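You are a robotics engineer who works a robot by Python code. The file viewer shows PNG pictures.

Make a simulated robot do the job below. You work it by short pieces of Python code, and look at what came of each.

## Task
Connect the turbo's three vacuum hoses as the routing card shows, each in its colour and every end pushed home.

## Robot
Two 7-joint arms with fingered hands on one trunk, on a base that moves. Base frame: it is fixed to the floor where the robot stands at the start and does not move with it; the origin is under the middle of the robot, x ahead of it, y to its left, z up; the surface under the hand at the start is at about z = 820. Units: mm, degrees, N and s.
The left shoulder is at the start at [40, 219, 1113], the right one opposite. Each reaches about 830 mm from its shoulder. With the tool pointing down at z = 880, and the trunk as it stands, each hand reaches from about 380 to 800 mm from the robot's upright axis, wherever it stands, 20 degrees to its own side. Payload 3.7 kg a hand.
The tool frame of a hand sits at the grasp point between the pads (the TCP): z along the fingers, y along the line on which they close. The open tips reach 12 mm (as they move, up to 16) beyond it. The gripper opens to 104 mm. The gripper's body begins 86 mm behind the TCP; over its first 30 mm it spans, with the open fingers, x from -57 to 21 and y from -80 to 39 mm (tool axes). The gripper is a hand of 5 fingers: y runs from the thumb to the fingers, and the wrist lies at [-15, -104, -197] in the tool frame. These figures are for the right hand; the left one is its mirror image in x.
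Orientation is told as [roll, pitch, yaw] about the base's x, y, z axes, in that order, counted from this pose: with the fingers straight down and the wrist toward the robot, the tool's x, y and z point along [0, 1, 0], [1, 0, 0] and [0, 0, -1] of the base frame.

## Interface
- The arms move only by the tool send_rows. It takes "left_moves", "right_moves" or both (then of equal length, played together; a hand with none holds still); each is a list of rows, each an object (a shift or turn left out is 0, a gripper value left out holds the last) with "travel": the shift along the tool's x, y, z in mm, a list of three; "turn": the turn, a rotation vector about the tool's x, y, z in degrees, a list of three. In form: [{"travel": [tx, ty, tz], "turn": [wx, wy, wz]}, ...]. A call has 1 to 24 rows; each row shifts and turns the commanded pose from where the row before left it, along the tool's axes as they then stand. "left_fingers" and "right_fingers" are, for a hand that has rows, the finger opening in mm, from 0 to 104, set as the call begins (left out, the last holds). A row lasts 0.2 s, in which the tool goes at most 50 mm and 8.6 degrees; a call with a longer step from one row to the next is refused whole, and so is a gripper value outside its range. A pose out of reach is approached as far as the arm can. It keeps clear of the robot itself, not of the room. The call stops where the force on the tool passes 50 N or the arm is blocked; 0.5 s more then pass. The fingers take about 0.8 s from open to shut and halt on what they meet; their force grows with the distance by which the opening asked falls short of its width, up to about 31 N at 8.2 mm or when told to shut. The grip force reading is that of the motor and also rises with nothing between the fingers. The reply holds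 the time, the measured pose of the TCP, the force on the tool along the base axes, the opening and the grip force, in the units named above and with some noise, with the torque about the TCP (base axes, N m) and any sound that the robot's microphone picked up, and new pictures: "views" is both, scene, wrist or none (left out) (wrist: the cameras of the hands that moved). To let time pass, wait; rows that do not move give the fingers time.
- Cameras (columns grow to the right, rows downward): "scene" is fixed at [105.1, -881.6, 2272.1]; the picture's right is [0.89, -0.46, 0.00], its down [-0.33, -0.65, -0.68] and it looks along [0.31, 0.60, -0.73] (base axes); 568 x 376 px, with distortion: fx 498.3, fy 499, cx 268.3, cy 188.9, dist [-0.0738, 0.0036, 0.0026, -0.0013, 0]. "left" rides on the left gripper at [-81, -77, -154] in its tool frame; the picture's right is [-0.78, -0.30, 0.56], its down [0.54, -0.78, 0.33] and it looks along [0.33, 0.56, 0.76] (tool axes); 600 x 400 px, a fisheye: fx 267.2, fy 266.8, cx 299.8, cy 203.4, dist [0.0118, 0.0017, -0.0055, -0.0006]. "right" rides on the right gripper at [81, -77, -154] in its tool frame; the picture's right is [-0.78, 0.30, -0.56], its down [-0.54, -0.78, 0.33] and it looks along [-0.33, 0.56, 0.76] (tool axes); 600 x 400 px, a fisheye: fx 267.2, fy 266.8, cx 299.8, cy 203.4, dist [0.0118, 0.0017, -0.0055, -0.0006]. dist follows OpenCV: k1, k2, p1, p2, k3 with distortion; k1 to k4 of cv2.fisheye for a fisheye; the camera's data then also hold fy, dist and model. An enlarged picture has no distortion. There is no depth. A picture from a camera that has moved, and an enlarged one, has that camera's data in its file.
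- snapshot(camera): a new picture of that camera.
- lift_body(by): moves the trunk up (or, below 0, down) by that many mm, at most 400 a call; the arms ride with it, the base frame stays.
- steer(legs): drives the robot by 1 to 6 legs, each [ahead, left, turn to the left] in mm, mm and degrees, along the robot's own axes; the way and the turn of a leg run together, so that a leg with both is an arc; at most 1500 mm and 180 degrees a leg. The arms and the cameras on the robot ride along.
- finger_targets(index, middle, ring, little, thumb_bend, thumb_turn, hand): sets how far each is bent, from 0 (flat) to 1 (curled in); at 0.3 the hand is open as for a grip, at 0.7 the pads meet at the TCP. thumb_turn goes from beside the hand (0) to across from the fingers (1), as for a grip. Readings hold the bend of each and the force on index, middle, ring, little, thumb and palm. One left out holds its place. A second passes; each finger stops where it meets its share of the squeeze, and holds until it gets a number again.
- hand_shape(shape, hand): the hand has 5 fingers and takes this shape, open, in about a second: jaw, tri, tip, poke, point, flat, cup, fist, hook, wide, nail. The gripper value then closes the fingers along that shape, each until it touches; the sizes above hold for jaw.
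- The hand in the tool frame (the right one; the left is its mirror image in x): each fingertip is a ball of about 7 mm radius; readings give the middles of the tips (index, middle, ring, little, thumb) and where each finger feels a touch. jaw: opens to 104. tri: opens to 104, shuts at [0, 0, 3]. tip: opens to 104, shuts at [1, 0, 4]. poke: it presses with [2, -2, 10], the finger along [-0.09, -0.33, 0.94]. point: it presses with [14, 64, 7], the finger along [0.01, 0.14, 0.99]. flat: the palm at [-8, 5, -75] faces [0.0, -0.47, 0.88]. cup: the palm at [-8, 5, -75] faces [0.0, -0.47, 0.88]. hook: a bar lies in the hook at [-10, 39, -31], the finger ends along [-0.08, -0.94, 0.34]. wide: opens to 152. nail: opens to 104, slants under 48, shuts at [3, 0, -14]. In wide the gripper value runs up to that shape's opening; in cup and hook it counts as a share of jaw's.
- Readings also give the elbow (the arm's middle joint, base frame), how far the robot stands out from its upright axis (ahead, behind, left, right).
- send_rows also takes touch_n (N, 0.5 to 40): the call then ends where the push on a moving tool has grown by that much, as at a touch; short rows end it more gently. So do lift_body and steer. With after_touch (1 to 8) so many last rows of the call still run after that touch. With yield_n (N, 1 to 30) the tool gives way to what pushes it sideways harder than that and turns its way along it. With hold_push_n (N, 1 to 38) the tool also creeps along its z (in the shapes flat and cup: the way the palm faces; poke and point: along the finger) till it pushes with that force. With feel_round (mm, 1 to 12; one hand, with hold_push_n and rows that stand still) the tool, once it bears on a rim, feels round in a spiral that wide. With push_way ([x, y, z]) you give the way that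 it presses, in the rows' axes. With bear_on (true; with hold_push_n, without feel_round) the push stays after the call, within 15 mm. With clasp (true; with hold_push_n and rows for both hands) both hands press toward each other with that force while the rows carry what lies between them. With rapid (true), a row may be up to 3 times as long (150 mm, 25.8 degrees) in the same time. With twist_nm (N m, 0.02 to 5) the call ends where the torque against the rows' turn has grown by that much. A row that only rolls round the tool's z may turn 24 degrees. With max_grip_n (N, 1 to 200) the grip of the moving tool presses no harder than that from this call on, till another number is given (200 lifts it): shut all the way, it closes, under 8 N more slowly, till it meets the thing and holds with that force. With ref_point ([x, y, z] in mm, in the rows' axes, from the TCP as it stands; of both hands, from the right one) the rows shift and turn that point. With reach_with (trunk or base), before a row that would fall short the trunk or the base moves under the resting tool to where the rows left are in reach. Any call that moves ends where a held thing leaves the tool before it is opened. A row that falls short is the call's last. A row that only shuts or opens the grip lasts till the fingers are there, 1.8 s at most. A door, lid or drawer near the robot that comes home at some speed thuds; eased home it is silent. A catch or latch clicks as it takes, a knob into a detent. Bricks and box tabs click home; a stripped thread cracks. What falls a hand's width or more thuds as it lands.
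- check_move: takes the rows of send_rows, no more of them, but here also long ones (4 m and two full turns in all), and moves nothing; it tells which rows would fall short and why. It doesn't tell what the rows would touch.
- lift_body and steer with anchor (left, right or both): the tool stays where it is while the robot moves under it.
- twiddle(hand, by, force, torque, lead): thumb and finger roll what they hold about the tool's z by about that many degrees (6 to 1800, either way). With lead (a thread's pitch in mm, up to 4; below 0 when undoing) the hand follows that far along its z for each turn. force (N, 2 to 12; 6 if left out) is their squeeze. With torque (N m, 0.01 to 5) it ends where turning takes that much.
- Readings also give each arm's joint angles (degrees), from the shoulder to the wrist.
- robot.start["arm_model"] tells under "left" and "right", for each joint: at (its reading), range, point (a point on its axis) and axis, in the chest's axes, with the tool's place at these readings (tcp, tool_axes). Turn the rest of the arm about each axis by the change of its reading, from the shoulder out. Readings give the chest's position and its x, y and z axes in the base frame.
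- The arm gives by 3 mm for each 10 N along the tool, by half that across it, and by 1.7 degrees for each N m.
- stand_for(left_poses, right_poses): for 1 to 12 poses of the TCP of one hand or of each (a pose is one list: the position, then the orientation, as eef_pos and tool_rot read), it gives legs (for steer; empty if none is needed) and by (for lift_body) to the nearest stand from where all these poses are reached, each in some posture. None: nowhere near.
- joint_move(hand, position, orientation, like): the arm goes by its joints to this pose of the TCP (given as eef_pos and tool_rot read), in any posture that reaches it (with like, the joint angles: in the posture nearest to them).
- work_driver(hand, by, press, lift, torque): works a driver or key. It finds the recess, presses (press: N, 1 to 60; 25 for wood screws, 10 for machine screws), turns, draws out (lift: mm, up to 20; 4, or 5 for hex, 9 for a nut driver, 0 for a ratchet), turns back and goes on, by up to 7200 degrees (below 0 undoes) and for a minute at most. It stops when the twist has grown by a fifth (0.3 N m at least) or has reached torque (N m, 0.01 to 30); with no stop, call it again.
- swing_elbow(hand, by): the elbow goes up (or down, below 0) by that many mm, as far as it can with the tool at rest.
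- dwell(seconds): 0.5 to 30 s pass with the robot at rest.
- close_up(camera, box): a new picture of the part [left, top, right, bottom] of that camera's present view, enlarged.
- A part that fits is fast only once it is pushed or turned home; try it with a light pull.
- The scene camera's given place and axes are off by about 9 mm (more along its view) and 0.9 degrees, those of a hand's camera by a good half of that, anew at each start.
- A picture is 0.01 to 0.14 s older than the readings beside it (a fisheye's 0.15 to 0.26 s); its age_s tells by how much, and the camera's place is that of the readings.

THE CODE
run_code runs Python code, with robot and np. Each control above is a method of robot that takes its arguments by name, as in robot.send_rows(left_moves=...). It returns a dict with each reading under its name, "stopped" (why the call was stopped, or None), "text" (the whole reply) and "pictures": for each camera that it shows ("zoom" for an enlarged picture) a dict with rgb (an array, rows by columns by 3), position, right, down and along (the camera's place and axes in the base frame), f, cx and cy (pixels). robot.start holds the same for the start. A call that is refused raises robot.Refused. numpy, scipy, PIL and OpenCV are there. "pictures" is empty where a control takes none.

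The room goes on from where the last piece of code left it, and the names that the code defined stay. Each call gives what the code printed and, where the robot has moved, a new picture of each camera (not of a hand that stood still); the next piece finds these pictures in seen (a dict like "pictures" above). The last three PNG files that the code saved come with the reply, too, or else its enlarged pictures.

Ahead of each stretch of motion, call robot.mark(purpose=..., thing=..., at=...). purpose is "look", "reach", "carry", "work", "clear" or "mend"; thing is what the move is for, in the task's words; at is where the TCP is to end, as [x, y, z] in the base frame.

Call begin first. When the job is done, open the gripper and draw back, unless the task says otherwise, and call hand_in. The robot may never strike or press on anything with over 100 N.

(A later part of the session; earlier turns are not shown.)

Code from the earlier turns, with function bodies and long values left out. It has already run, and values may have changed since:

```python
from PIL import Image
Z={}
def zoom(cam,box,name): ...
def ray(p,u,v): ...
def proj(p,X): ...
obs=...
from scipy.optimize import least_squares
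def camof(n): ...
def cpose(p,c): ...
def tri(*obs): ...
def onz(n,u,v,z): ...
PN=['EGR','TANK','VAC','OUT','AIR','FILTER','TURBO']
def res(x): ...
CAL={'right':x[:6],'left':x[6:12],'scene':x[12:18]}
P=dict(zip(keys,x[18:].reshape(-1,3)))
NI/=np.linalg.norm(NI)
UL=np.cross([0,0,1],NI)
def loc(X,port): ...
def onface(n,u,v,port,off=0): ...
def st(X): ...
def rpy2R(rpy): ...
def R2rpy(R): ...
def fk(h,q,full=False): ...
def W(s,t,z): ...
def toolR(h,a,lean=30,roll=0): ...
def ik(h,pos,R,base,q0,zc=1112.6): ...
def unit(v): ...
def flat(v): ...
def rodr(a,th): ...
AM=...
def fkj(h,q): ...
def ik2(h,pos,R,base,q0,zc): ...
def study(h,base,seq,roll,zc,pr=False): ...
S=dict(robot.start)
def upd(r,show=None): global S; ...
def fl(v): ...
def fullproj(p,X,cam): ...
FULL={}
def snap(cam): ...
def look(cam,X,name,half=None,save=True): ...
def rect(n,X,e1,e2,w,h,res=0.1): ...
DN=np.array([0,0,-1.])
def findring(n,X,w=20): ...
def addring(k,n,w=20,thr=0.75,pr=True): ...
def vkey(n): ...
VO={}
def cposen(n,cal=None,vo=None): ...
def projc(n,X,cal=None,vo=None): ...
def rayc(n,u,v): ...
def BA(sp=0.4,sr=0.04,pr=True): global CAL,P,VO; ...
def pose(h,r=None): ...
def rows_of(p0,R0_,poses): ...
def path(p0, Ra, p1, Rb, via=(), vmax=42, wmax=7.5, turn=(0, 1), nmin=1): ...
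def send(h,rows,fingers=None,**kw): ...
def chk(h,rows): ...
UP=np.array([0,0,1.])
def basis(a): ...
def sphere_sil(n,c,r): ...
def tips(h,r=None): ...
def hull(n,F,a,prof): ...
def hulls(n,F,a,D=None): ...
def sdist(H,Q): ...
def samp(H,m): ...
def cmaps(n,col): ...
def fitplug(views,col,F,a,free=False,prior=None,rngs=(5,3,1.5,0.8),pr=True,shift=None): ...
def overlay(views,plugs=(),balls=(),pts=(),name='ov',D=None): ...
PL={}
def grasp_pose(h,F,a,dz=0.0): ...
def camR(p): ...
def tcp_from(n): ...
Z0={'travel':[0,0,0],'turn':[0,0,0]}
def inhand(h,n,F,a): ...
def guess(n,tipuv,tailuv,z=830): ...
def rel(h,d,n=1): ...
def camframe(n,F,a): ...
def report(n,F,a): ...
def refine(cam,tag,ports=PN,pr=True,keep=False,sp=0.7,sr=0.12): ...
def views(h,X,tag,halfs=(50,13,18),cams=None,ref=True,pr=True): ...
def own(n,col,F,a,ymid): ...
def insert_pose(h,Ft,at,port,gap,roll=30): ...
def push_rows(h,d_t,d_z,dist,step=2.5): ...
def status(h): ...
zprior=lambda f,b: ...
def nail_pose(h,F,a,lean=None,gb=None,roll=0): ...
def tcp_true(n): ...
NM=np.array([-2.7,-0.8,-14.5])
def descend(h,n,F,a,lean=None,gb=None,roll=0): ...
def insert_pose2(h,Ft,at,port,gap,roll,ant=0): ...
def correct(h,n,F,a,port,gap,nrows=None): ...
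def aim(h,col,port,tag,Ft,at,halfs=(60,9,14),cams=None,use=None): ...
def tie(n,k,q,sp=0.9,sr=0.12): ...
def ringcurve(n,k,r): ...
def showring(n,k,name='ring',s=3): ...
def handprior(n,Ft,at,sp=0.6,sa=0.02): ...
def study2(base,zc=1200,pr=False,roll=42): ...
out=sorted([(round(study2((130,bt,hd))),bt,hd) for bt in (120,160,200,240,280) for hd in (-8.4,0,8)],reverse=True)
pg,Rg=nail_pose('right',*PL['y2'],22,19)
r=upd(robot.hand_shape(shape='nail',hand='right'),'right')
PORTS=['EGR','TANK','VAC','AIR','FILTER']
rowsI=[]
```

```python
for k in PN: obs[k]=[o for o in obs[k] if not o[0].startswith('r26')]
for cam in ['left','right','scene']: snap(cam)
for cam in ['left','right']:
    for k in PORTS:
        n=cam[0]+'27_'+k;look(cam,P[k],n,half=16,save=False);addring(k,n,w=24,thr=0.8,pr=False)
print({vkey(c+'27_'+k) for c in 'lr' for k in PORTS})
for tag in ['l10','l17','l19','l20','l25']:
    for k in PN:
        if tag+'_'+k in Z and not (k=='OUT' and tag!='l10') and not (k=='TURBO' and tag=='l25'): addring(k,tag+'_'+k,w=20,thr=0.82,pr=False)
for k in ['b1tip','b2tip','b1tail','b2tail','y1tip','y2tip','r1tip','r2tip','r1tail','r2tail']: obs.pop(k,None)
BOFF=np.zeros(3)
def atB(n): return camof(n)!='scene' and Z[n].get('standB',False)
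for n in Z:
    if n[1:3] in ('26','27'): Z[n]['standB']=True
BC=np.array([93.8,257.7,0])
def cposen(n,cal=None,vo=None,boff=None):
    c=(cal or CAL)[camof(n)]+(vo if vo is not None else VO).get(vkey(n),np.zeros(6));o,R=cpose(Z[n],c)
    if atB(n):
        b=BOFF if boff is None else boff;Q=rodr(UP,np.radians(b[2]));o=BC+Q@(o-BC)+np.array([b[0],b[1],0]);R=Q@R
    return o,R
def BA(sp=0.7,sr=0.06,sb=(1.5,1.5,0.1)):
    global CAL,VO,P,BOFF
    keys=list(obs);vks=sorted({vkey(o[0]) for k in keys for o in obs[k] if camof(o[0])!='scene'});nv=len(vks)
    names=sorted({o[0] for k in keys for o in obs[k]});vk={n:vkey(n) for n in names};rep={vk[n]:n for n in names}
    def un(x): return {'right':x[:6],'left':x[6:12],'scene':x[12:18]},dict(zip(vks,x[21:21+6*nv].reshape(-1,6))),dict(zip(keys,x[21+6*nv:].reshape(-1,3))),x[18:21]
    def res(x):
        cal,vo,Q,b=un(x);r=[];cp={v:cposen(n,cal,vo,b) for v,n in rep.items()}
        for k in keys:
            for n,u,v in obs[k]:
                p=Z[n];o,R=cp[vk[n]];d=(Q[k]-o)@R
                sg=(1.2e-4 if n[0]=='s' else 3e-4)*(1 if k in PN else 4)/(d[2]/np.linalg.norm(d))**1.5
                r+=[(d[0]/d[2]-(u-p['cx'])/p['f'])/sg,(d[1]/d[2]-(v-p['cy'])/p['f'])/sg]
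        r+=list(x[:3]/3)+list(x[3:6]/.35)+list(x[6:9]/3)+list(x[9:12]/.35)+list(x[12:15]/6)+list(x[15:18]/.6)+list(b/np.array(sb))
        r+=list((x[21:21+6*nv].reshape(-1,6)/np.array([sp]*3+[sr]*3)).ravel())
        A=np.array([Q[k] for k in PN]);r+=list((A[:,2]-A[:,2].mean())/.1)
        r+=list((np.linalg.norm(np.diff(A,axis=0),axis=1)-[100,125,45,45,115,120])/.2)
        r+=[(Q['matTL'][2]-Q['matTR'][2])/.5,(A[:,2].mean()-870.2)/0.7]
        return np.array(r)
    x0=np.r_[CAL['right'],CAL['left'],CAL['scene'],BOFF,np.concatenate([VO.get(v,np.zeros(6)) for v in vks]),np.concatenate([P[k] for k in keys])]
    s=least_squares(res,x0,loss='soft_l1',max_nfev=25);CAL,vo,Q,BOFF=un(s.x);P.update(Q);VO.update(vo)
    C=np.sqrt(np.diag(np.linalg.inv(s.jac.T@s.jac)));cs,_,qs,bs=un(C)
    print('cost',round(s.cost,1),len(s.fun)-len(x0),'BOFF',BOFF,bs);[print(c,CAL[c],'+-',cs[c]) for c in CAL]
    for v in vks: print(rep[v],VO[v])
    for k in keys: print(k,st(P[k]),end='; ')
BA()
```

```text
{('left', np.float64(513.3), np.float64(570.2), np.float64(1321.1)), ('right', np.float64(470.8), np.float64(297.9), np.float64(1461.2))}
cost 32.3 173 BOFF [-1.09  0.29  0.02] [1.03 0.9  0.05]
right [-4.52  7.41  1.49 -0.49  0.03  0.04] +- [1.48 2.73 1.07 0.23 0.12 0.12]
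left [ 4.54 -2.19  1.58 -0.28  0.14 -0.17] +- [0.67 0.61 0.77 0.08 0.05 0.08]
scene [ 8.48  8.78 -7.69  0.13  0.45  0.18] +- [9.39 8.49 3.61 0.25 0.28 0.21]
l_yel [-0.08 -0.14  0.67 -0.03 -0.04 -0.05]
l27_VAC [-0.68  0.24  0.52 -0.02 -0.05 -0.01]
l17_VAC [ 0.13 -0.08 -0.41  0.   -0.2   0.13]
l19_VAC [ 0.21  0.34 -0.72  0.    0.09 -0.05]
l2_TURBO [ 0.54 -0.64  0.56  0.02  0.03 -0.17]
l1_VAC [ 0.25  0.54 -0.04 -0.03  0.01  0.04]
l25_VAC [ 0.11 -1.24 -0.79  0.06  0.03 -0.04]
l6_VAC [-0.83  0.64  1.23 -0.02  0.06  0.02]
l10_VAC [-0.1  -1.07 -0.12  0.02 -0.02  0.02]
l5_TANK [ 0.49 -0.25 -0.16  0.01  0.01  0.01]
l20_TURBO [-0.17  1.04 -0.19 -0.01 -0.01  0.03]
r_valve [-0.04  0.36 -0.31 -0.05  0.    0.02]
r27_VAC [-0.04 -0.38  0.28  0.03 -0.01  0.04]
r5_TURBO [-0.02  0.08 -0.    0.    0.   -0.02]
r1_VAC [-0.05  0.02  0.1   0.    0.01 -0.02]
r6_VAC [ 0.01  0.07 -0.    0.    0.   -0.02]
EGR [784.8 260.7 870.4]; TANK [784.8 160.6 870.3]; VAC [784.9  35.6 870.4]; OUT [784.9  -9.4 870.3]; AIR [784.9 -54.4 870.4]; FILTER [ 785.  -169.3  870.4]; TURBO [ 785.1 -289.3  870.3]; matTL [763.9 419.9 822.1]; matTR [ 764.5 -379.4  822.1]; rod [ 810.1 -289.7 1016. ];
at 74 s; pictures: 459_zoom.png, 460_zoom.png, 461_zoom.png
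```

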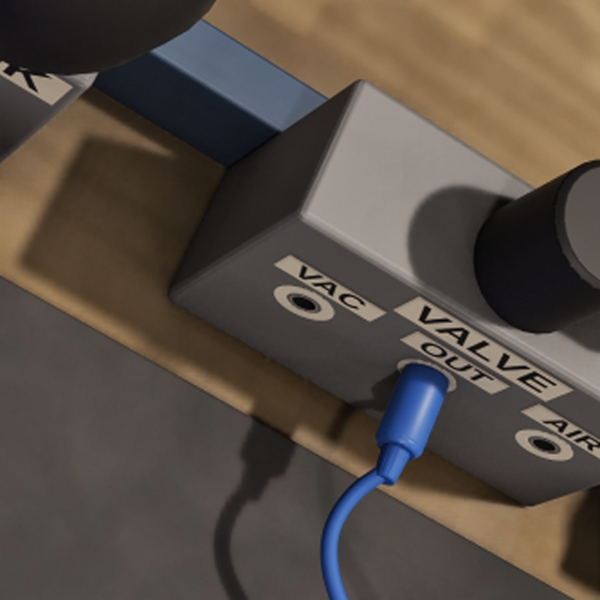

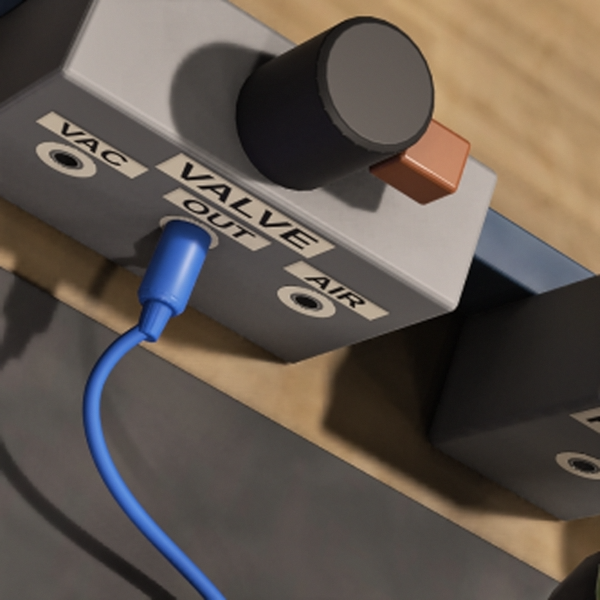

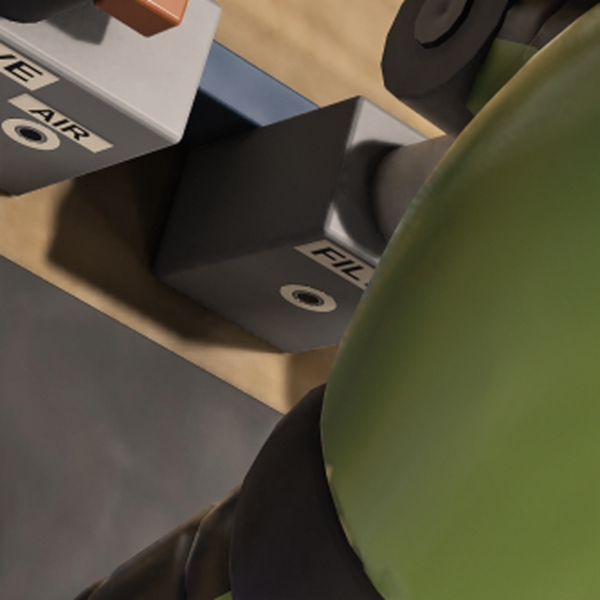

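```python
_look=look
def look(cam,X,name,half=None,save=True):
    p=_look(cam,X,name,half,save);p['standB']=True;return p
pg,Rg=nail_pose('right',*PL['y2'],22,19);p1=pg+UP*32
p0,Ra=pose('right');ps=path(p0,Ra,p1,Rg,via=[p1+UP*130],turn=(0,0.8),vmax=45)
rows=rows_of(p0,Ra,ps);t=chk('right',rows);assert 'every row is in reach' in t
r=send('right',rows+[Z0],21);status('right');print(r['right_fingertips'])
for cam in ['left','right','scene']: snap(cam)
for k in ['EGR','TANK','VAC','AIR','FILTER']:
    uv=fullproj(FULL['right'],P[k],'right')[0]
    if 15<uv[0]<585 and 15<uv[1]<385:
        n='r28_'+k;look('right',P[k],n,half=22,save=False);addring(k,n,w=26,thr=0.8)
BA();print()
F,a=PL['y2'];V=views('right',F+UP*10,'28',halfs=(62,11,20),ref=False)
for k in ['y1','y2']: PL[k]=fitplug([V[0],V[2]],'y',*PL[k])[:2]
T=tips('right');overlay(V,[PL['y1'],PL['y2']],[T[0],T[4]])
```

```text
15 rows: every row is in reach
right fingertips at the last pose, as now bent (base frame): [[609.0, -69.0, 848.0], [571.0, -125.0, 890.0], [577.0, -141.0, 891.0], [582.0, -153.0, 893.0], [509.0, -131.0, 848.0]]
t 80.5 stopped None | pos [561.1 -99.3 850.2] st [ 539.6 -183.2  850.2] rot [22.1, 0.1, 31.4] F [-0.4, -0.2, 0.5] w 21.6 g 0.0 ff [0.0, 0.0, 0.0, 0.1, 0.1, 0.0] q [52.7, 82.1, -80.8, 83.8, 136.2, -41.6, -45.4] el [ 217.2 -290.2 1169.6]
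F st [-0.4 -0.1  0.5] M [0.0, -0.01, 0.0] [2.3, 18.5, -13.9] [1.2, -17.9, -15.0] None []
[[2.3, 18.5, -13.9], [-8.2, -4.3, -46.5], [-25.4, -7.2, -55.1], [-36.5, -8.7, -62.3], [1.2, -17.9, -15.0]]
VAC r28_VAC 0.92 [-3.19  0.07  9.55] | AIR r28_AIR 0.91 [-2.72  0.44  9.54] | FILTER r28_FILTER 0.91 [-1.89  0.96  9.56] | cost 35.3 179 BOFF [-0.33 -0.3   0.02] [0.93 0.88 0.06]
right [-3.41  5.19  0.87 -0.73 -0.05 -0.02] +- [1.05 1.24 1.07 0.1  0.08 0.08]
left [ 4.09 -2.12  1.04 -0.26  0.16 -0.12] +- [0.71 0.63 0.91 0.08 0.05 0.08]
scene [ 7.63  8.25 -7.87  0.12  0.47  0.23] +- [8.93 8.27 3.53 0.24 0.27 0.21]
l_yel [-0.14 -0.15  0.81 -0.03 -0.04 -0.05]
l27_VAC [-1.31  0.08  0.45 -0.01 -0.06 -0.  ]
l17_VAC [ 0.21 -0.03 -0.46  0.   -0.19  0.13]
l19_VAC [ 0.3   0.39 -0.78  0.    0.1  -0.05]
l2_TURBO [ 0.78 -0.61  0.48  0.02  0.04 -0.17]
l1_VAC [ 0.32  0.6  -0.   -0.04  0.01  0.03]
l25_VAC [-0.02 -0.98 -0.65  0.05  0.02 -0.03]
l6_VAC [-0.74  0.61  1.19 -0.02  0.08  0.02]
l10_VAC [-0.06 -1.05 -0.14  0.02 -0.02  0.02]
l5_TANK [ 0.62 -0.26 -0.17  0.01  0.01  0.01]
l20_TURBO [-0.3   1.19 -0.18 -0.01 -0.02  0.04]
r_valve [ 0.    0.24 -0.65 -0.03  0.    0.02]
r27_VAC [-0.41 -0.62  0.25  0.04 -0.05  0.06]
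r28_VAC [ 0.83  0.57  0.09 -0.05  0.04 -0.01]
r5_TURBO [-0.09  0.01  0.03  0.01 -0.   -0.02]
r1_VAC [-0.14 -0.06  0.14  0.01  0.01 -0.01]
r6_VAC [-0.08 -0.01  0.04  0.01 -0.   -0.02]
EGR [784.7 260.7 870.9]; TANK [784.6 160.7 870.9]; VAC [784.5  35.7 870.9]; OUT [784.5  -9.3 870.9]; AIR [784.5 -54.3 870.9]; FILTER [ 784.5 -169.2  870.9]; TURBO [ 784.5 -289.2  870.9]; matTL [764.  420.  822.6]; matTR [ 763.8 -379.3  822.6]; rod [ 809.5 -289.6 1016.5]; 
face [ 569.  -153.3  830.7] tip [ 563.2 -138.6  830.2] yaw 111.6 pitch -2.0 med 0.04 [('r28', 0, 37), ('r28', 1, 57), ('s28', 0, 3), ('s28', 1, 45)] 
face [ 532.3 -168.5  831.9] tip [ 526.4 -153.8  830.9] yaw 112.0 pitch -3.5 med 0.08 [('r28', 0, 45), ('r28', 1, 56), ('s28', 0, 4), ('s28', 1, 44)]
at 80 s; pictures: scene, right, ov.png
```

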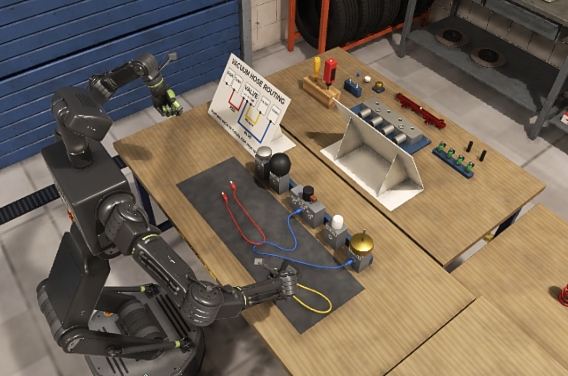

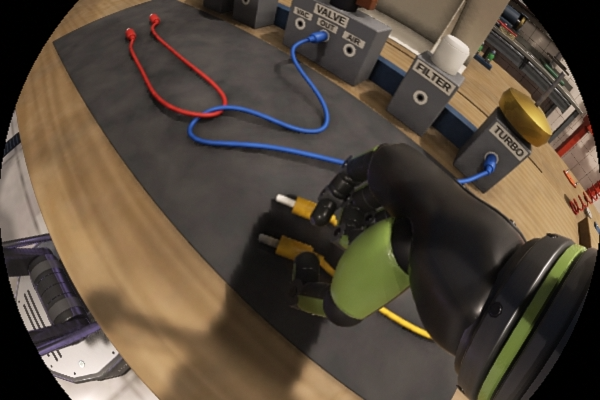

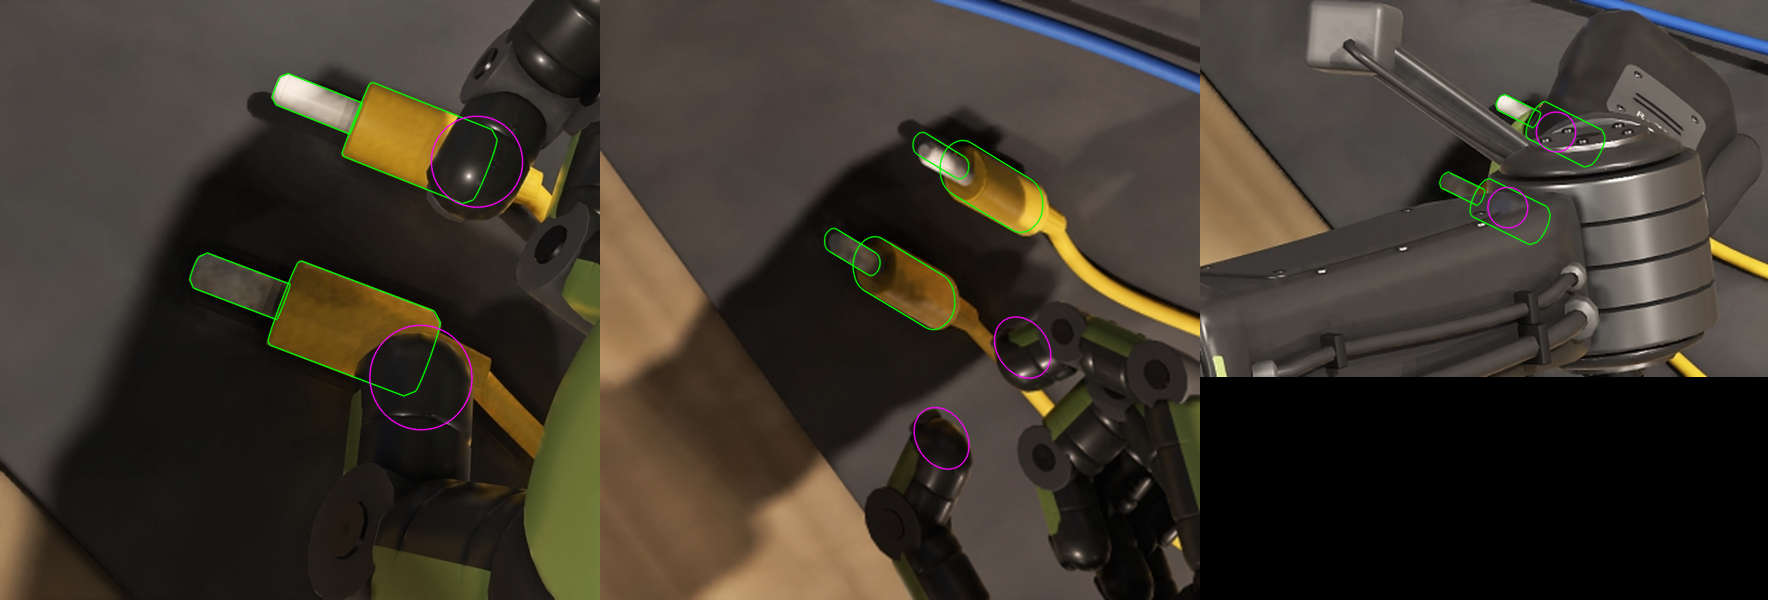

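```python
refine('left','28',PORTS,sp=1.5)
zprior=lambda f,b:[(f[2]-831.0)/0.4,b[2]/0.01]
for k in ['y1','y2']: PL[k]=fitplug(['r28','l28','s25y'],'y',*PL[k],prior=zprior)[:2]
F,a=PL['y2'];side=np.cross(UP,flat(a))
NM=np.array([-2.7,-0.3,-14.5])
r=descend('right','r28',F+side*1.5,a,22,19.5)
def views(h,X,tag,halfs=(50,11,18),cams=None,ref=True,pr=True):
    o='right' if h=='left' else 'left';out=[]
    for cam,hf in zip([h,o,'scene'],halfs):
        if cams and cam not in cams: continue
        snap(cam);n=cam[0]+tag;look(cam,X,n,half=hf,save=False);out.append(n)
        if ref and cam!='scene': refine(cam,tag,PORTS,pr=pr,sp=1.0)
    return out
V=views('right',F-10*a,'29',halfs=(55,9,16),cams=['right','left'])
for k in ['y1','y2']: PL[k]=fitplug(V,'y',*PL[k],prior=zprior)[:2]
report('r29',*PL['y2'])
T=tips('right');overlay(V,[PL['y1'],PL['y2']],[T[0],T[4]])
```

```text
left [('EGR', 0.88), ('TANK', 0.92), ('VAC', 0.93), ('AIR', 0.93), ('FILTER', 0.93)] vo [-0.04 -0.22  0.74  0.06 -0.07  0.02] cost 0.4
face [ 568.8 -153.4  831. ] tip [ 562.7 -138.8  831. ] yaw 112.8 pitch -0.1 med 0.06 [('r28', 0, 37), ('r28', 1, 57), ('l28', 0, 57), ('l28', 1, 36), ('s25y', 0, 55), ('s25y', 1, 53)] 
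face [ 532.7 -168.2  830.9] tip [ 526.6 -153.6  830.3] yaw 112.6 pitch -2.4 med 0.08 [('r28', 0, 45), ('r28', 1, 56), ('l28', 0, 54), ('l28', 1, 37), ('s25y', 0, 56), ('s25y', 1, 52)] 
true - read [-0.3  0.2  0.8]
t 82.4 stopped stopped in row 6 (right hand): the force on the tool changed by as much as was asked; the commanded pose now lies on the row's line, as far along as the tool got | pos [ 559.3 -101.   824.5] st [ 537.5 -184.6  824.5] rot [22.1, 0.0, 31.4] F [-0.6, 0.4, 1.0] w 21.1 g 0.1 ff [1.8, 0.0, 0.0, 0.0, 0.0, 0.0] q [49.3, 79.9, -80.5, 80.9, 139.3, -40.1, -50.0] el [ 222.1 -286.9 1157.3]
F st [-0.5  0.5  1. ] M [-0.01, -0.01, -0.02] [1.6, 17.7, -13.4] [1.2, -17.9, -15.0] [[-1.1, 36.4, -18.0], None, None, None, None] []
[array([ 555.2, -181. ,  837.5]), array([ 522.8, -195.7,  838.8])]
right [('AIR', 0.91), ('FILTER', 0.92)] vo [ 0.03 -0.16  0.04  0.    0.01 -0.01] cost 0.0
left [('EGR', 0.88), ('TANK', 0.92), ('VAC', 0.93), ('AIR', 0.93), ('FILTER', 0.93)] vo [-0.62 -0.06  0.52  0.01 -0.13 -0.03] cost 0.8
face [ 569.5 -152.6  831.8] tip [ 563.2 -138.1  831.9] yaw 113.6 pitch 0.5 med 0.06 [('r29', 0, 30), ('r29', 1, 36), ('l29', 0, 51), ('l29', 1, 40)] 
face [ 532.4 -168.4  831.6] tip [ 526.2 -153.8  831.2] yaw 113.0 pitch -1.6 med 0.10 [('r29', 0, 63), ('r29', 1, 52), ('l29', 0, 48), ('l29', 1, 30)] 
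   in tool: face [16.74  0.24  1.13] axis [ 0.92 -0.01  0.4 ] lean 23.7 tip [31.38  0.13  7.57]
at 82 s; pictures: scene, right, ov.png
```

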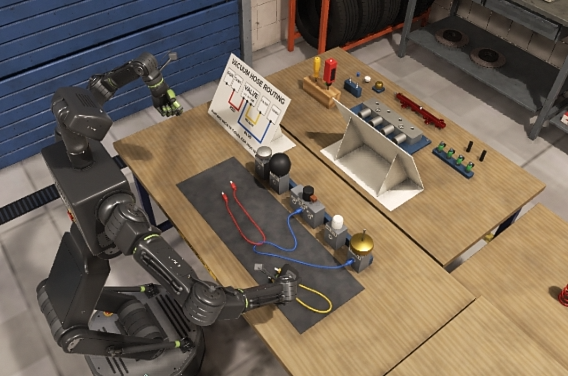

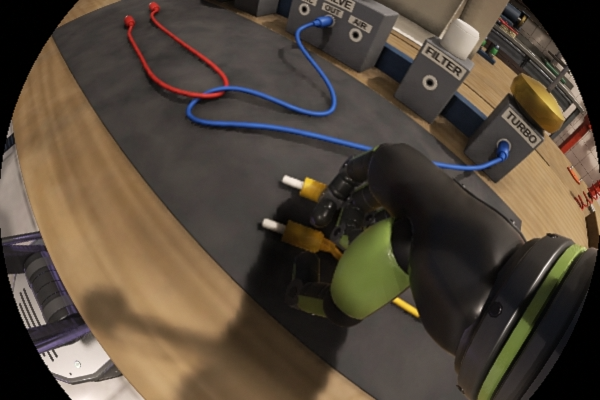

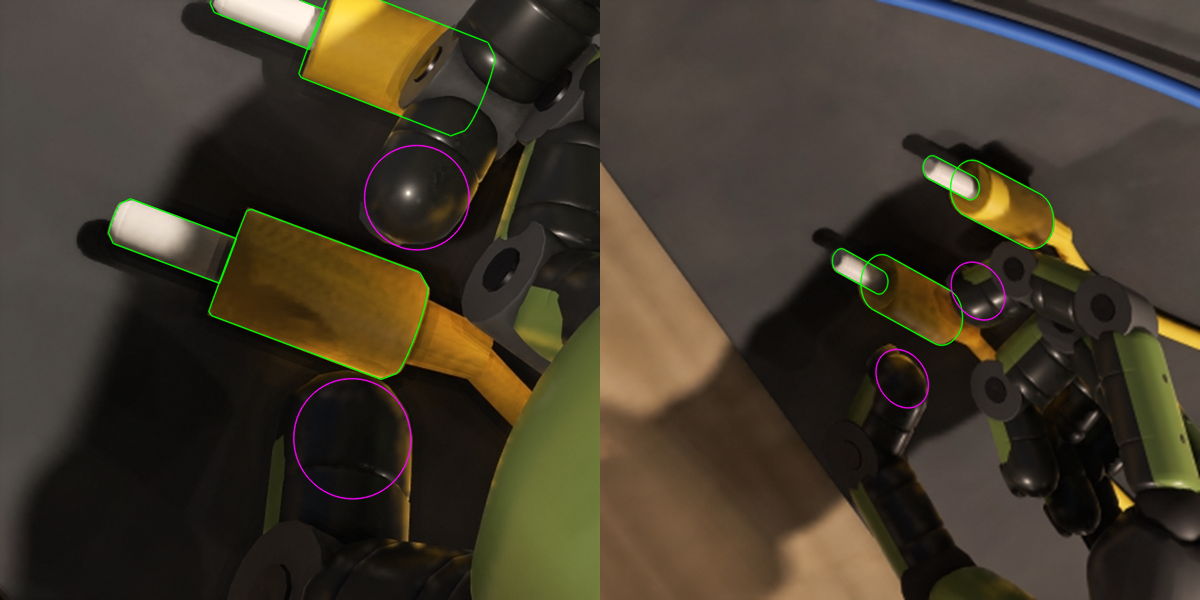

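```python
rows=rel('right',side*4-UP*1)+rel('right',side*2.5-UP*2.5)+rel('right',side*1-UP*2.5)+rel('right',-UP*2.2)
r=send('right',rows,touch_n=3);status('right');print([st(t) for t in tips('right')[[0,4]]])
V=views('right',PL['y2'][0]-10*a+side*4,'30',halfs=(55,9,16),cams=['right','left'])
PL['y2']=fitplug(V,'y',PL['y2'][0]+side*4,a,prior=zprior)[:2];PL['y1']=fitplug(V,'y',*PL['y1'],prior=zprior)[:2]
report('r30',*PL['y2'])
T=tips('right');overlay(V,[PL['y1'],PL['y2']],[T[0],T[4]])
```

```text
t 83.7 stopped None | pos [ 552.5 -105.1  817.6] st [ 530.2 -187.6  817.6] rot [22.1, 0.1, 31.4] F [0.3, 0.9, 0.9] w 21.1 g 0.1 ff [0.4, 0.1, 0.1, 0.0, 0.1, 0.0] q [47.6, 80.1, -80.4, 80.6, 141.2, -39.5, -52.5] el [ 224.8 -285.3 1155.7]
F st [0.4 0.8 0.9] M [0.02, -0.01, 0.02] [1.5, 18.3, -12.2] [1.2, -17.9, -15.0] [[-1.7, 15.6, -8.8], None, None, None, None] []
[array([ 548.3, -183.5,  829.4]), array([ 515.4, -198.7,  832. ])]
right [('AIR', 0.91), ('FILTER', 0.91)] vo [ 0.23 -0.28  0.69  0.01 -0.01  0.04] cost 0.5
left [('EGR', 0.87), ('TANK', 0.89), ('VAC', 0.88), ('AIR', 0.85), ('FILTER', 0.8)] vo [-0.46  0.07  0.65  0.01 -0.16 -0.02] cost 1.0
face [ 523.2 -171.3  831.2] tip [ 515.1 -157.7  831.1] yaw 120.7 pitch -0.3 med 0.06 [('r30', 0, 60), ('r30', 1, 55), ('l30', 0, 43), ('l30', 1, 31)] 
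face [ 569.5 -153.2  831.2] tip [ 563.4 -138.6  831.3] yaw 113.0 pitch 0.1 med 0.09 [('r30', 0, 28), ('r30', 1, 33), ('l30', 0, 55), ('l30', 1, 39)] 
   in tool: face [20.32 -1.5  -6.14] axis [ 0.92 -0.14  0.38] lean 22.1 tip [34.98 -3.74 -0.12]
at 84 s; pictures: scene, right, ov.png
```

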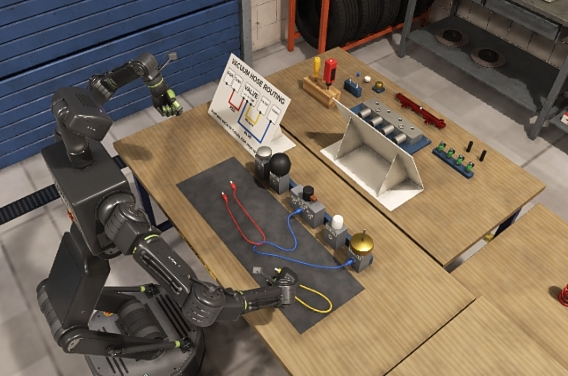

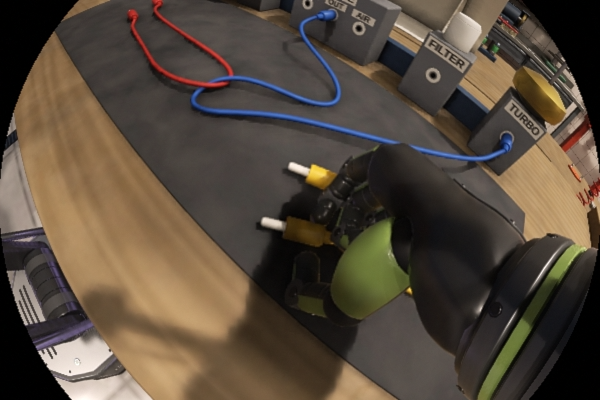

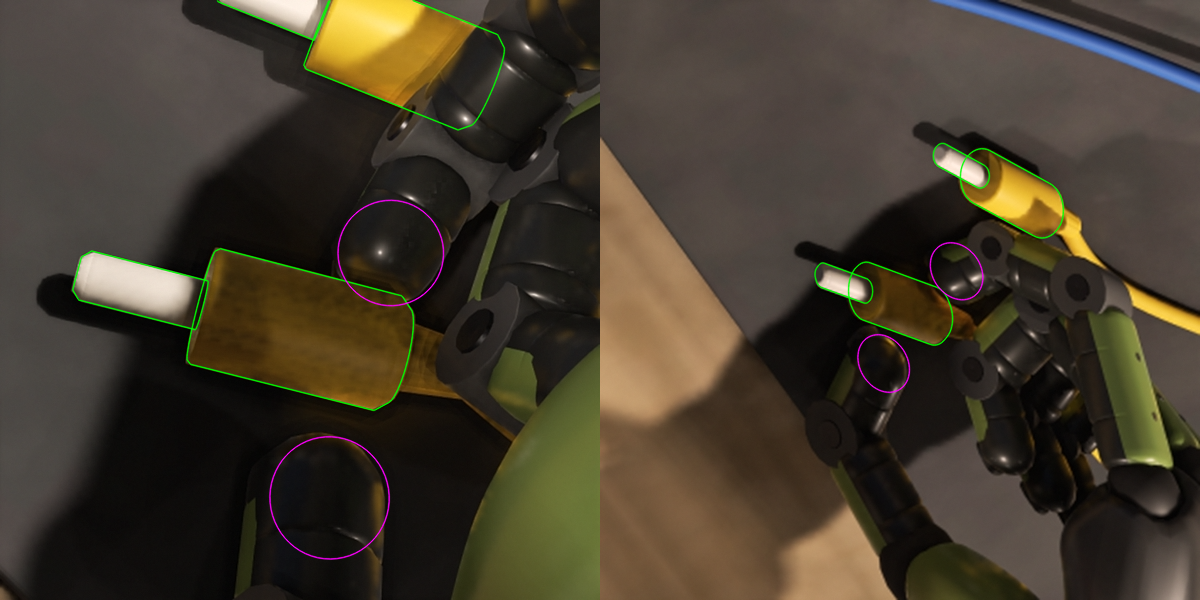

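```python
r=send('right',[Z0],0,max_grip_n=7);status('right')
F,a=PL['y2'];V=views('right',F-10*a,'31',halfs=(55,9,16),cams=['right','left'])
p,R=tcp_true('r31');F,a,_=fitplug(V,'y',p+R@np.array([20.3,-1,-6.1]),R@np.array([0.92,-0.05,0.38]));Ft,at=report('r31',F,a)
T=tips('right');overlay(V,[(F,a)],[T[0],T[4]])
```

```text
t 84.6 stopped None | pos [ 552.2 -105.6  817.2] st [ 529.8 -188.1  817.2] rot [22.0, 0.1, 31.3] F [0.4, 0.4, 0.5] w 12.6 g 3.1 ff [2.7, 0.1, 0.0, 0.0, 2.5, 0.0] q [47.6, 80.1, -80.5, 80.6, 141.1, -39.5, -52.5] el [ 224.8 -285.3 1155.7]
F st [0.5 0.3 0.5] M [0.01, -0.02, 0.03] [3.9, 12.4, -14.0] [2.8, -14.8, -16.0] [[3.4, 7.3, -15.0], None, None, None, [4.3, -8.8, -14.1]] []
right [('AIR', 0.91), ('FILTER', 0.91)] vo [ 0.16 -0.32  0.39  0.03 -0.02  0.06] cost 0.5
left [('EGR', 0.88), ('TANK', 0.89), ('VAC', 0.86), ('AIR', 0.81), ('FILTER', 0.74)] vo [-0.6  -0.05  0.44  0.01 -0.16 -0.01] cost 34.3
face [ 517.7 -173.1  831.5] tip [ 509.3 -159.7  830.9] yaw 122.1 pitch -2.0 med 0.08 [('r31', 0, 48), ('r31', 1, 56), ('l31', 0, 42), ('l31', 1, 29)] 
   in tool: face [21.1  -6.63 -6.3 ] axis [ 0.9  -0.16  0.4 ] lean 23.7 tip [35.52 -9.24  0.13]
at 85 s; pictures: scene, right, ov.png
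```

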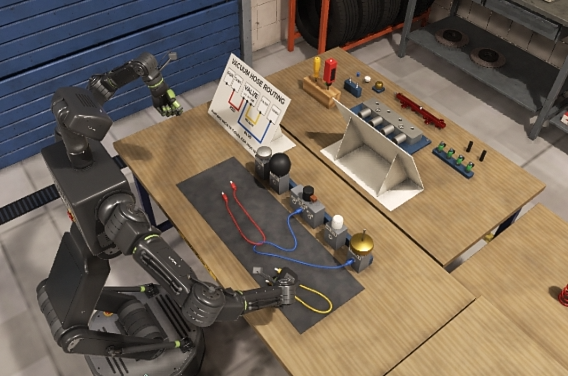

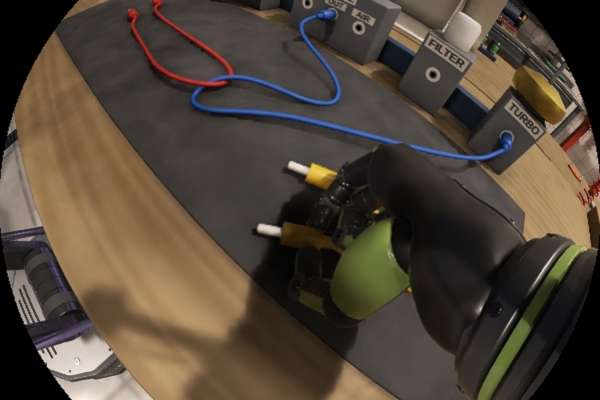

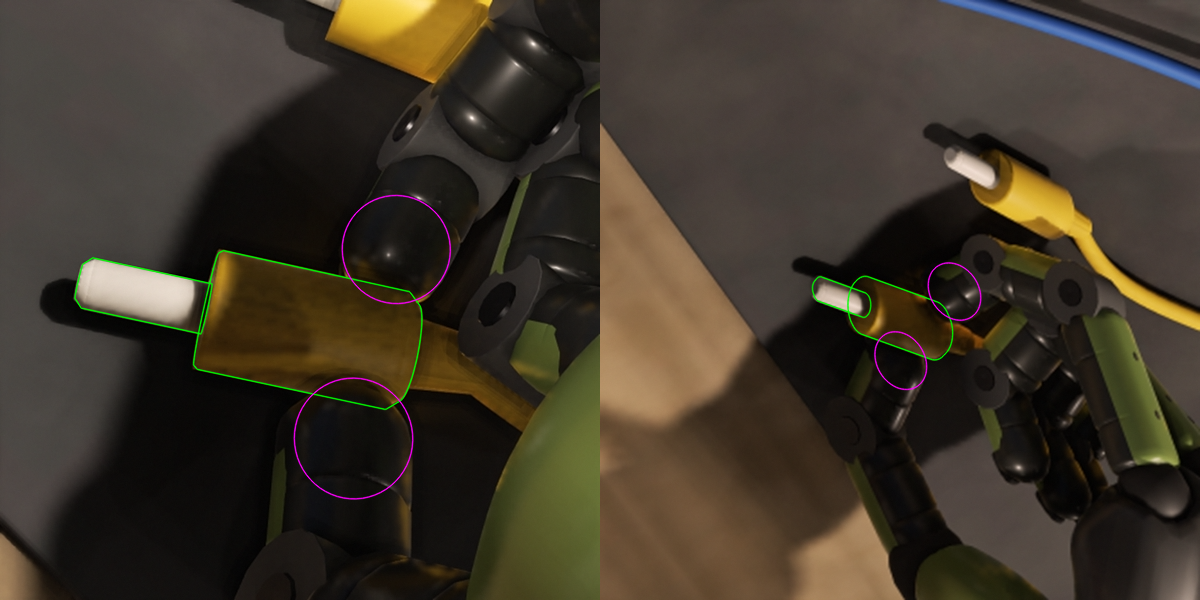

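```python
p1,R1,Fte,ate=insert_pose2('right',Ft,at,'AIR',15,42,0)
p0,Ra=tcp_true('r31');ps=path(p0,Ra,p1,R1,via=[p0+UP*80,p1-NI*70+UP*25-UL*10],turn=(0.15,0.95),vmax=26)
rows=rows_of(p0,Ra,ps);print([st(q+Q@(NM*[-1,1,1])).tolist() for q,Q in ps]);t=chk('right',rows)
assert 'every row is in reach' in t
robot.mark(purpose='carry',thing='yellow hose end to VALVE AIR',at=fl(p1))
r=send('right',rows+[Z0,Z0],max_grip_n=13);status('right')
p,R=pose('right');V=views('right',p+R@(Ft+10*at),'32',halfs=(60,10,18))
p,R=tcp_true('r32');F,a,_=fitplug(V[:2],'y',p+R@Ft,R@at,rngs=(6,4,2,1,0.6));print('tip - port',st(F+16*a)-st(P['AIR']));Ft2,at2=report('r32',F,a)
overlay(V,[(F,a)],pts=[P['AIR']])
```

```text
[[531.9, -188.7, 841.0], [537.4, -183.6, 858.1], [544.4, -177.8, 867.5], [551.2, -172.4, 873.4], [559.1, -166.0, 878.3], [567.9, -159.0, 882.3], [577.5, -151.3, 885.5], [587.8, -143.2, 887.8], [598.7, -134.7, 889.4], [610.1, -126.0, 890.2], [621.8, -117.2, 890.4], [633.8, -108.5, 890.0], [645.9, -100.0, 889.0], [658.0, -91.8, 887.6], [670.1, -84.1, 885.7], [681.9, -77.1, 883.4], [693.5, -70.8, 880.8], [704.6, -65.3, 877.8], [715.2, -61.0, 874.7], [724.4, -58.1, 871.7], [732.6, -56.4, 868.9]]
21 rows: every row is in reach
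right fingertips at the last pose, as now bent (base frame): [[733.0, 46.0, 860.0], [709.0, 35.0, 897.0], [692.0, 36.0, 900.0], [679.0, 36.0, 903.0], [733.0, 64.0, 878.0]]
t 90.4 stopped None | pos [733.6  64.7 859. ] st [734.9 -47.2 859. ] rot [16.0, 41.5, -93.7] F [-0.5, -0.2, -0.4] w 9.6 g 5.8 ff [5.1, 0.0, 0.0, 0.0, 4.8, 0.0] q [70.7, 45.2, -82.9, 72.8, 72.8, -67.7, 141.7] el [ 389.8 -193.4 1123.4]
F st [-0.5 -0.1 -0.4] M [-0.02, 0.02, 0.04] [3.0, 10.9, -13.3] [3.5, -14.0, -15.1] [[3.3, 7.1, -14.1], None, None, None, [3.0, -7.4, -13.8]] []
right no rings
left [('EGR', 0.88), ('TANK', 0.91), ('VAC', 0.93), ('AIR', 0.74), ('FILTER', 0.97)] vo [ 0.26 -0.25  0.32  0.08 -0.01 -0.03] cost 9.2
face [752.8 -53.  871.1] tip [768.6 -52.4 870.1] yaw 2.1 pitch -3.7 med 0.09 [('r32', 0, 45), ('r32', 1, 56), ('l32', 0, 21), ('l32', 1, 33)] 
tip - port [-15.7   1.9  -0.8]
   in tool: face [20.56 -6.27 -4.34] axis [ 0.87 -0.15  0.47] lean 28.2 tip [34.46 -8.59  3.22]
at 91 s; pictures: scene, right, ov.png
```

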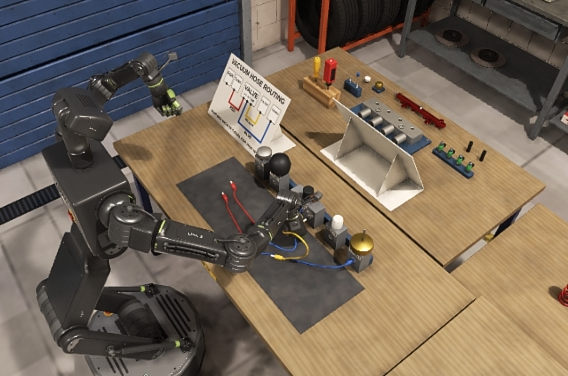

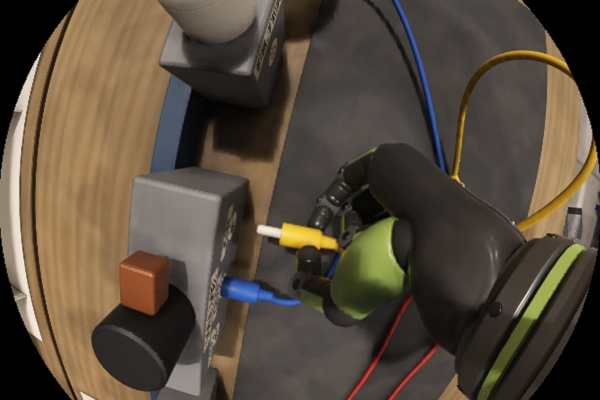

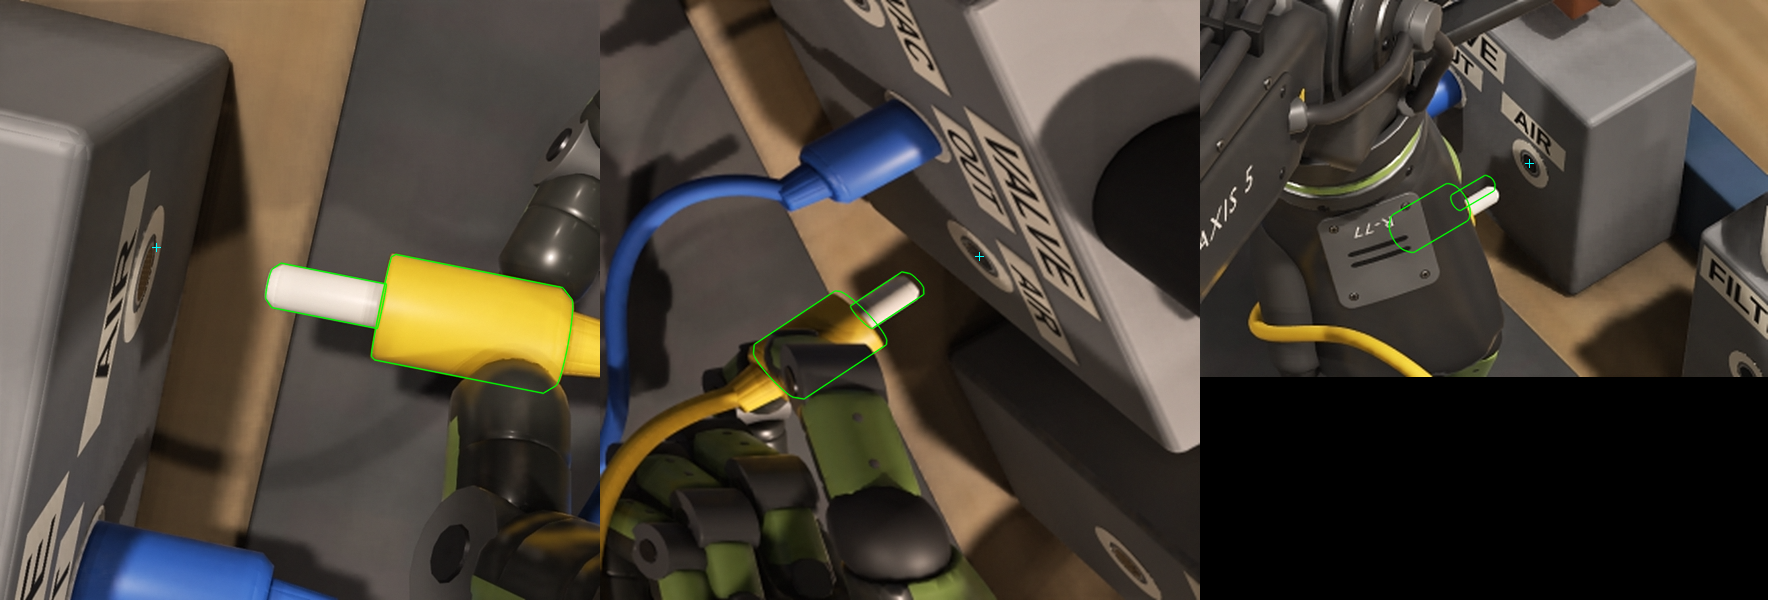

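```python
def tie_auto(n,k,w=24,thr=0.6):
    uv,sc,ab=findring(n,P[k],w);print(k,sc,np.array(ab));return uv,sc
for k,hf in [('FILTER',24)]:
    n='r32_'+k;look('right',P[k],n,half=hf,save=False)
ims=[rect('r32',P['AIR'],-UL,DN,28,28,0.15),rect('r32_FILTER',P['FILTER'],-UL,DN,28,28,0.15),rect('l32',P['AIR'],-UL,DN,28,28,0.15),rect('s32',P['AIR'],-UL,DN,28,28,0.15)]
Image.fromarray(np.hstack(ims)).save('rings.png')
tie_auto('r32','AIR',28);tie_auto('r32_FILTER','FILTER',28);tie_auto('l32','AIR',16);tie_auto('s32','AIR',16)
look('scene',W(660,-110,860),'s32c',half=48);look('left',W(660,-100,860),'l32c',half=36)
```

```text
AIR 0.752213180065155 [-2.11 -5.83  9.33]
FILTER 0.8482416272163391 [-4.79 -5.1   9.33]
AIR 0.7420251369476318 [-0.06 -0.01  9.53]
AIR 0.7412816286087036 [0.14 0.03 9.48]
at 92 s; pictures: rings.png, s32c.png, l32c.png
```

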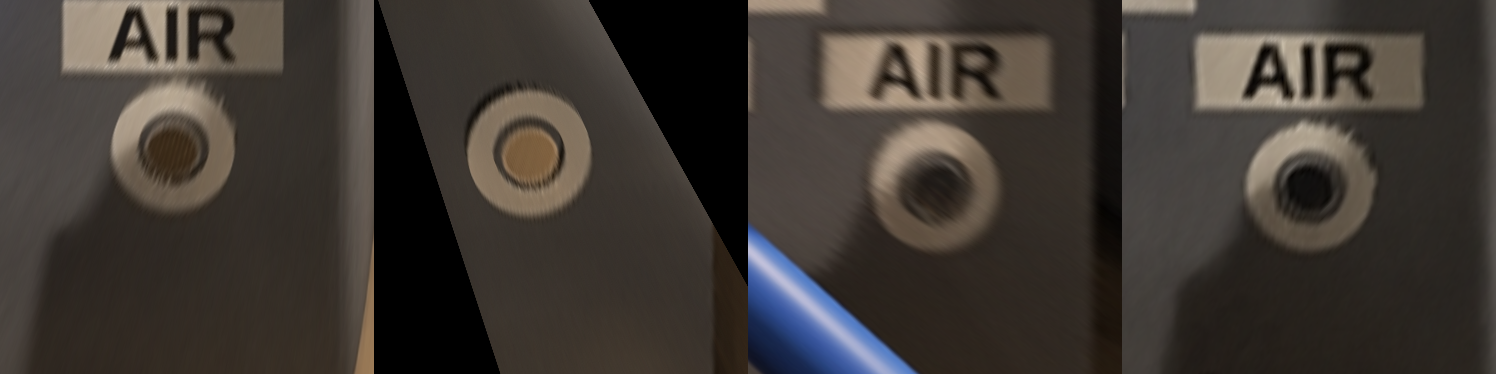

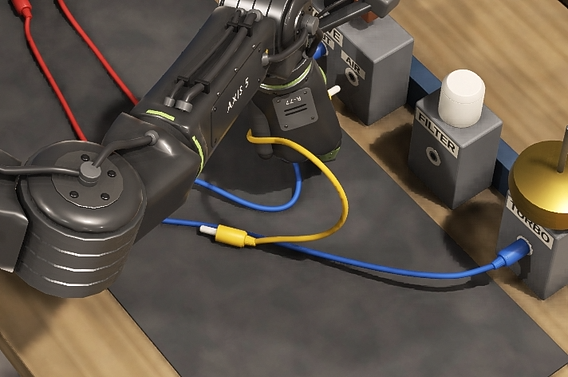

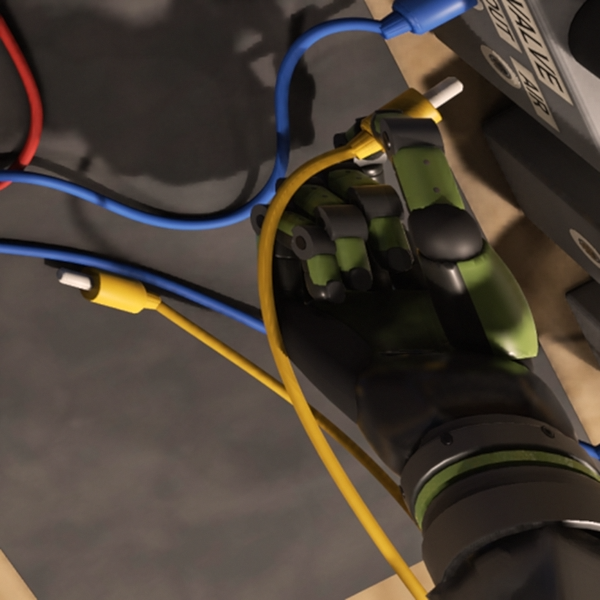

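```python
addring('AIR','r32',w=28,thr=0.7);addring('FILTER','r32_FILTER',w=28);addring('AIR','s32',w=16,thr=0.7)
for t in ['r30','r31']:
    for k in ['AIR','FILTER']: addring(k,t+'_'+k,w=20,pr=False)
for k in ['EGR','TANK','VAC','FILTER']: addring(k,'l32_'+k,w=20,pr=False)
addring('AIR','l32',w=16,thr=0.7);print()
print(vkey('r32'),vkey('r32_FILTER'),vkey('l32'),vkey('l32_VAC'))
BA();print()
p,R=tcp_true('r32');F,a,_=fitplug(V,'y',p+R@Ft2,R@at2,rngs=(4,2,1,0.6));print('tip - port',st(F+16*a)-st(P['AIR']));Ft2,at2=report('r32',F,a)
overlay(V,[(F,a)],pts=[P['AIR']])
```

```text
AIR r32 0.75 [-2.11 -5.83  9.33] | FILTER r32_FILTER 0.85 [-4.79 -5.1   9.33] | AIR s32 0.74 [0.14 0.03 9.48] | AIR l32 0.74 [-0.06 -0.01  9.53] | 
('right', np.float64(765.7), np.float64(7.4), np.float64(1038.2)) ('right', np.float64(765.8), np.float64(7.7), np.float64(1038.0)) ('left', np.float64(512.4), np.float64(569.8), np.float64(1320.7)) ('left', np.float64(512.4), np.float64(569.8), np.float64(1320.7))
cost 40.8 203 BOFF [-0.37 -0.96  0.01] [0.58 0.78 0.05]
right [-2.48  3.31  0.96 -0.77 -0.14 -0.09] +- [0.57 0.58 0.89 0.08 0.06 0.06]
left [ 4.07 -2.49  0.59 -0.24  0.14 -0.18] +- [0.56 0.57 0.91 0.07 0.05 0.07]
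scene [ 7.52  7.54 -7.76  0.12  0.47  0.18] +- [8.74 7.92 3.37 0.23 0.26 0.2 ]
l_yel [-0.19  0.11  0.86 -0.06 -0.05 -0.03]
l32_FILTER [ 0.12 -0.38  0.07  0.03  0.   -0.03]
l32_VAC [ 0.12 -0.31  0.15  0.03  0.   -0.03]
l27_VAC [-1.65  0.23  0.24 -0.04 -0.03 -0.  ]
l17_VAC [ 0.08 -0.07 -0.42  0.   -0.21  0.15]
l19_VAC [ 0.16  0.33 -0.73  0.    0.08 -0.04]
l2_TURBO [ 0.65 -0.62  0.46  0.02  0.02 -0.15]
l1_VAC [ 0.08  1.08  0.09 -0.06 -0.01  0.04]
l25_VAC [ 0.23 -0.6  -0.74  0.04  0.03 -0.02]
l6_VAC [-0.89  0.53  1.19 -0.02  0.07  0.03]
l10_VAC [-0.34 -1.1  -0.13  0.03 -0.02  0.03]
l5_TANK [ 0.8  -0.18 -0.12  0.01  0.01  0.01]
l20_TURBO [ 0.04  1.44 -0.53 -0.01 -0.01  0.04]
r_valve [ 0.23  0.6  -0.95 -0.05  0.02  0.01]
r27_VAC [-0.55 -0.47 -0.04  0.03 -0.06  0.04]
r31_FILTER [-0.13 -0.11  0.07  0.02 -0.02  0.03]
r30_FILTER [-0.06 -0.03  0.37  0.01 -0.02  0.02]
r28_VAC [ 0.44  0.89 -0.2  -0.03  0.02 -0.01]
r5_TURBO [-0.08  0.16  0.13 -0.01  0.01 -0.03]
r1_VAC [-0.15  0.09  0.25 -0.01  0.01 -0.03]
r6_VAC [-0.09  0.14  0.15 -0.    0.01 -0.03]
r32 [ 0.2  -0.64  0.1   0.01  0.    0.  ]
r32_FILTER [ 0.06 -0.29 -0.16  0.01  0.    0.  ]
EGR [784.5 260.8 871.7]; TANK [784.5 160.8 871.7]; VAC [784.6  35.9 871.7]; OUT [784.6  -9.  871.7]; AIR [784.6 -54.  871.7]; FILTER [ 784.7 -168.9  871.7]; TURBO [ 784.8 -288.9  871.7]; matTL [763.7 420.1 823.4]; matTR [ 764.2 -378.9  823.4]; rod [ 809.7 -289.1 1017.3]; 
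face [752.3 -55.9 869.4] tip [768.2 -55.3 868.5] yaw 2.4 pitch -3.4 med 0.07 [('r32', 0, 45), ('r32', 1, 56), ('l32', 0, 27), ('l32', 1, 48), ('s32', 0, 2), ('s32', 1, 47)] 
tip - port [-16.3  -1.3  -3.2]
   in tool: face [20.68 -4.21 -4.18] axis [ 0.87 -0.15  0.47] lean 28.1 tip [34.57 -6.64  3.37]
at 92 s; pictures: ov.png
```

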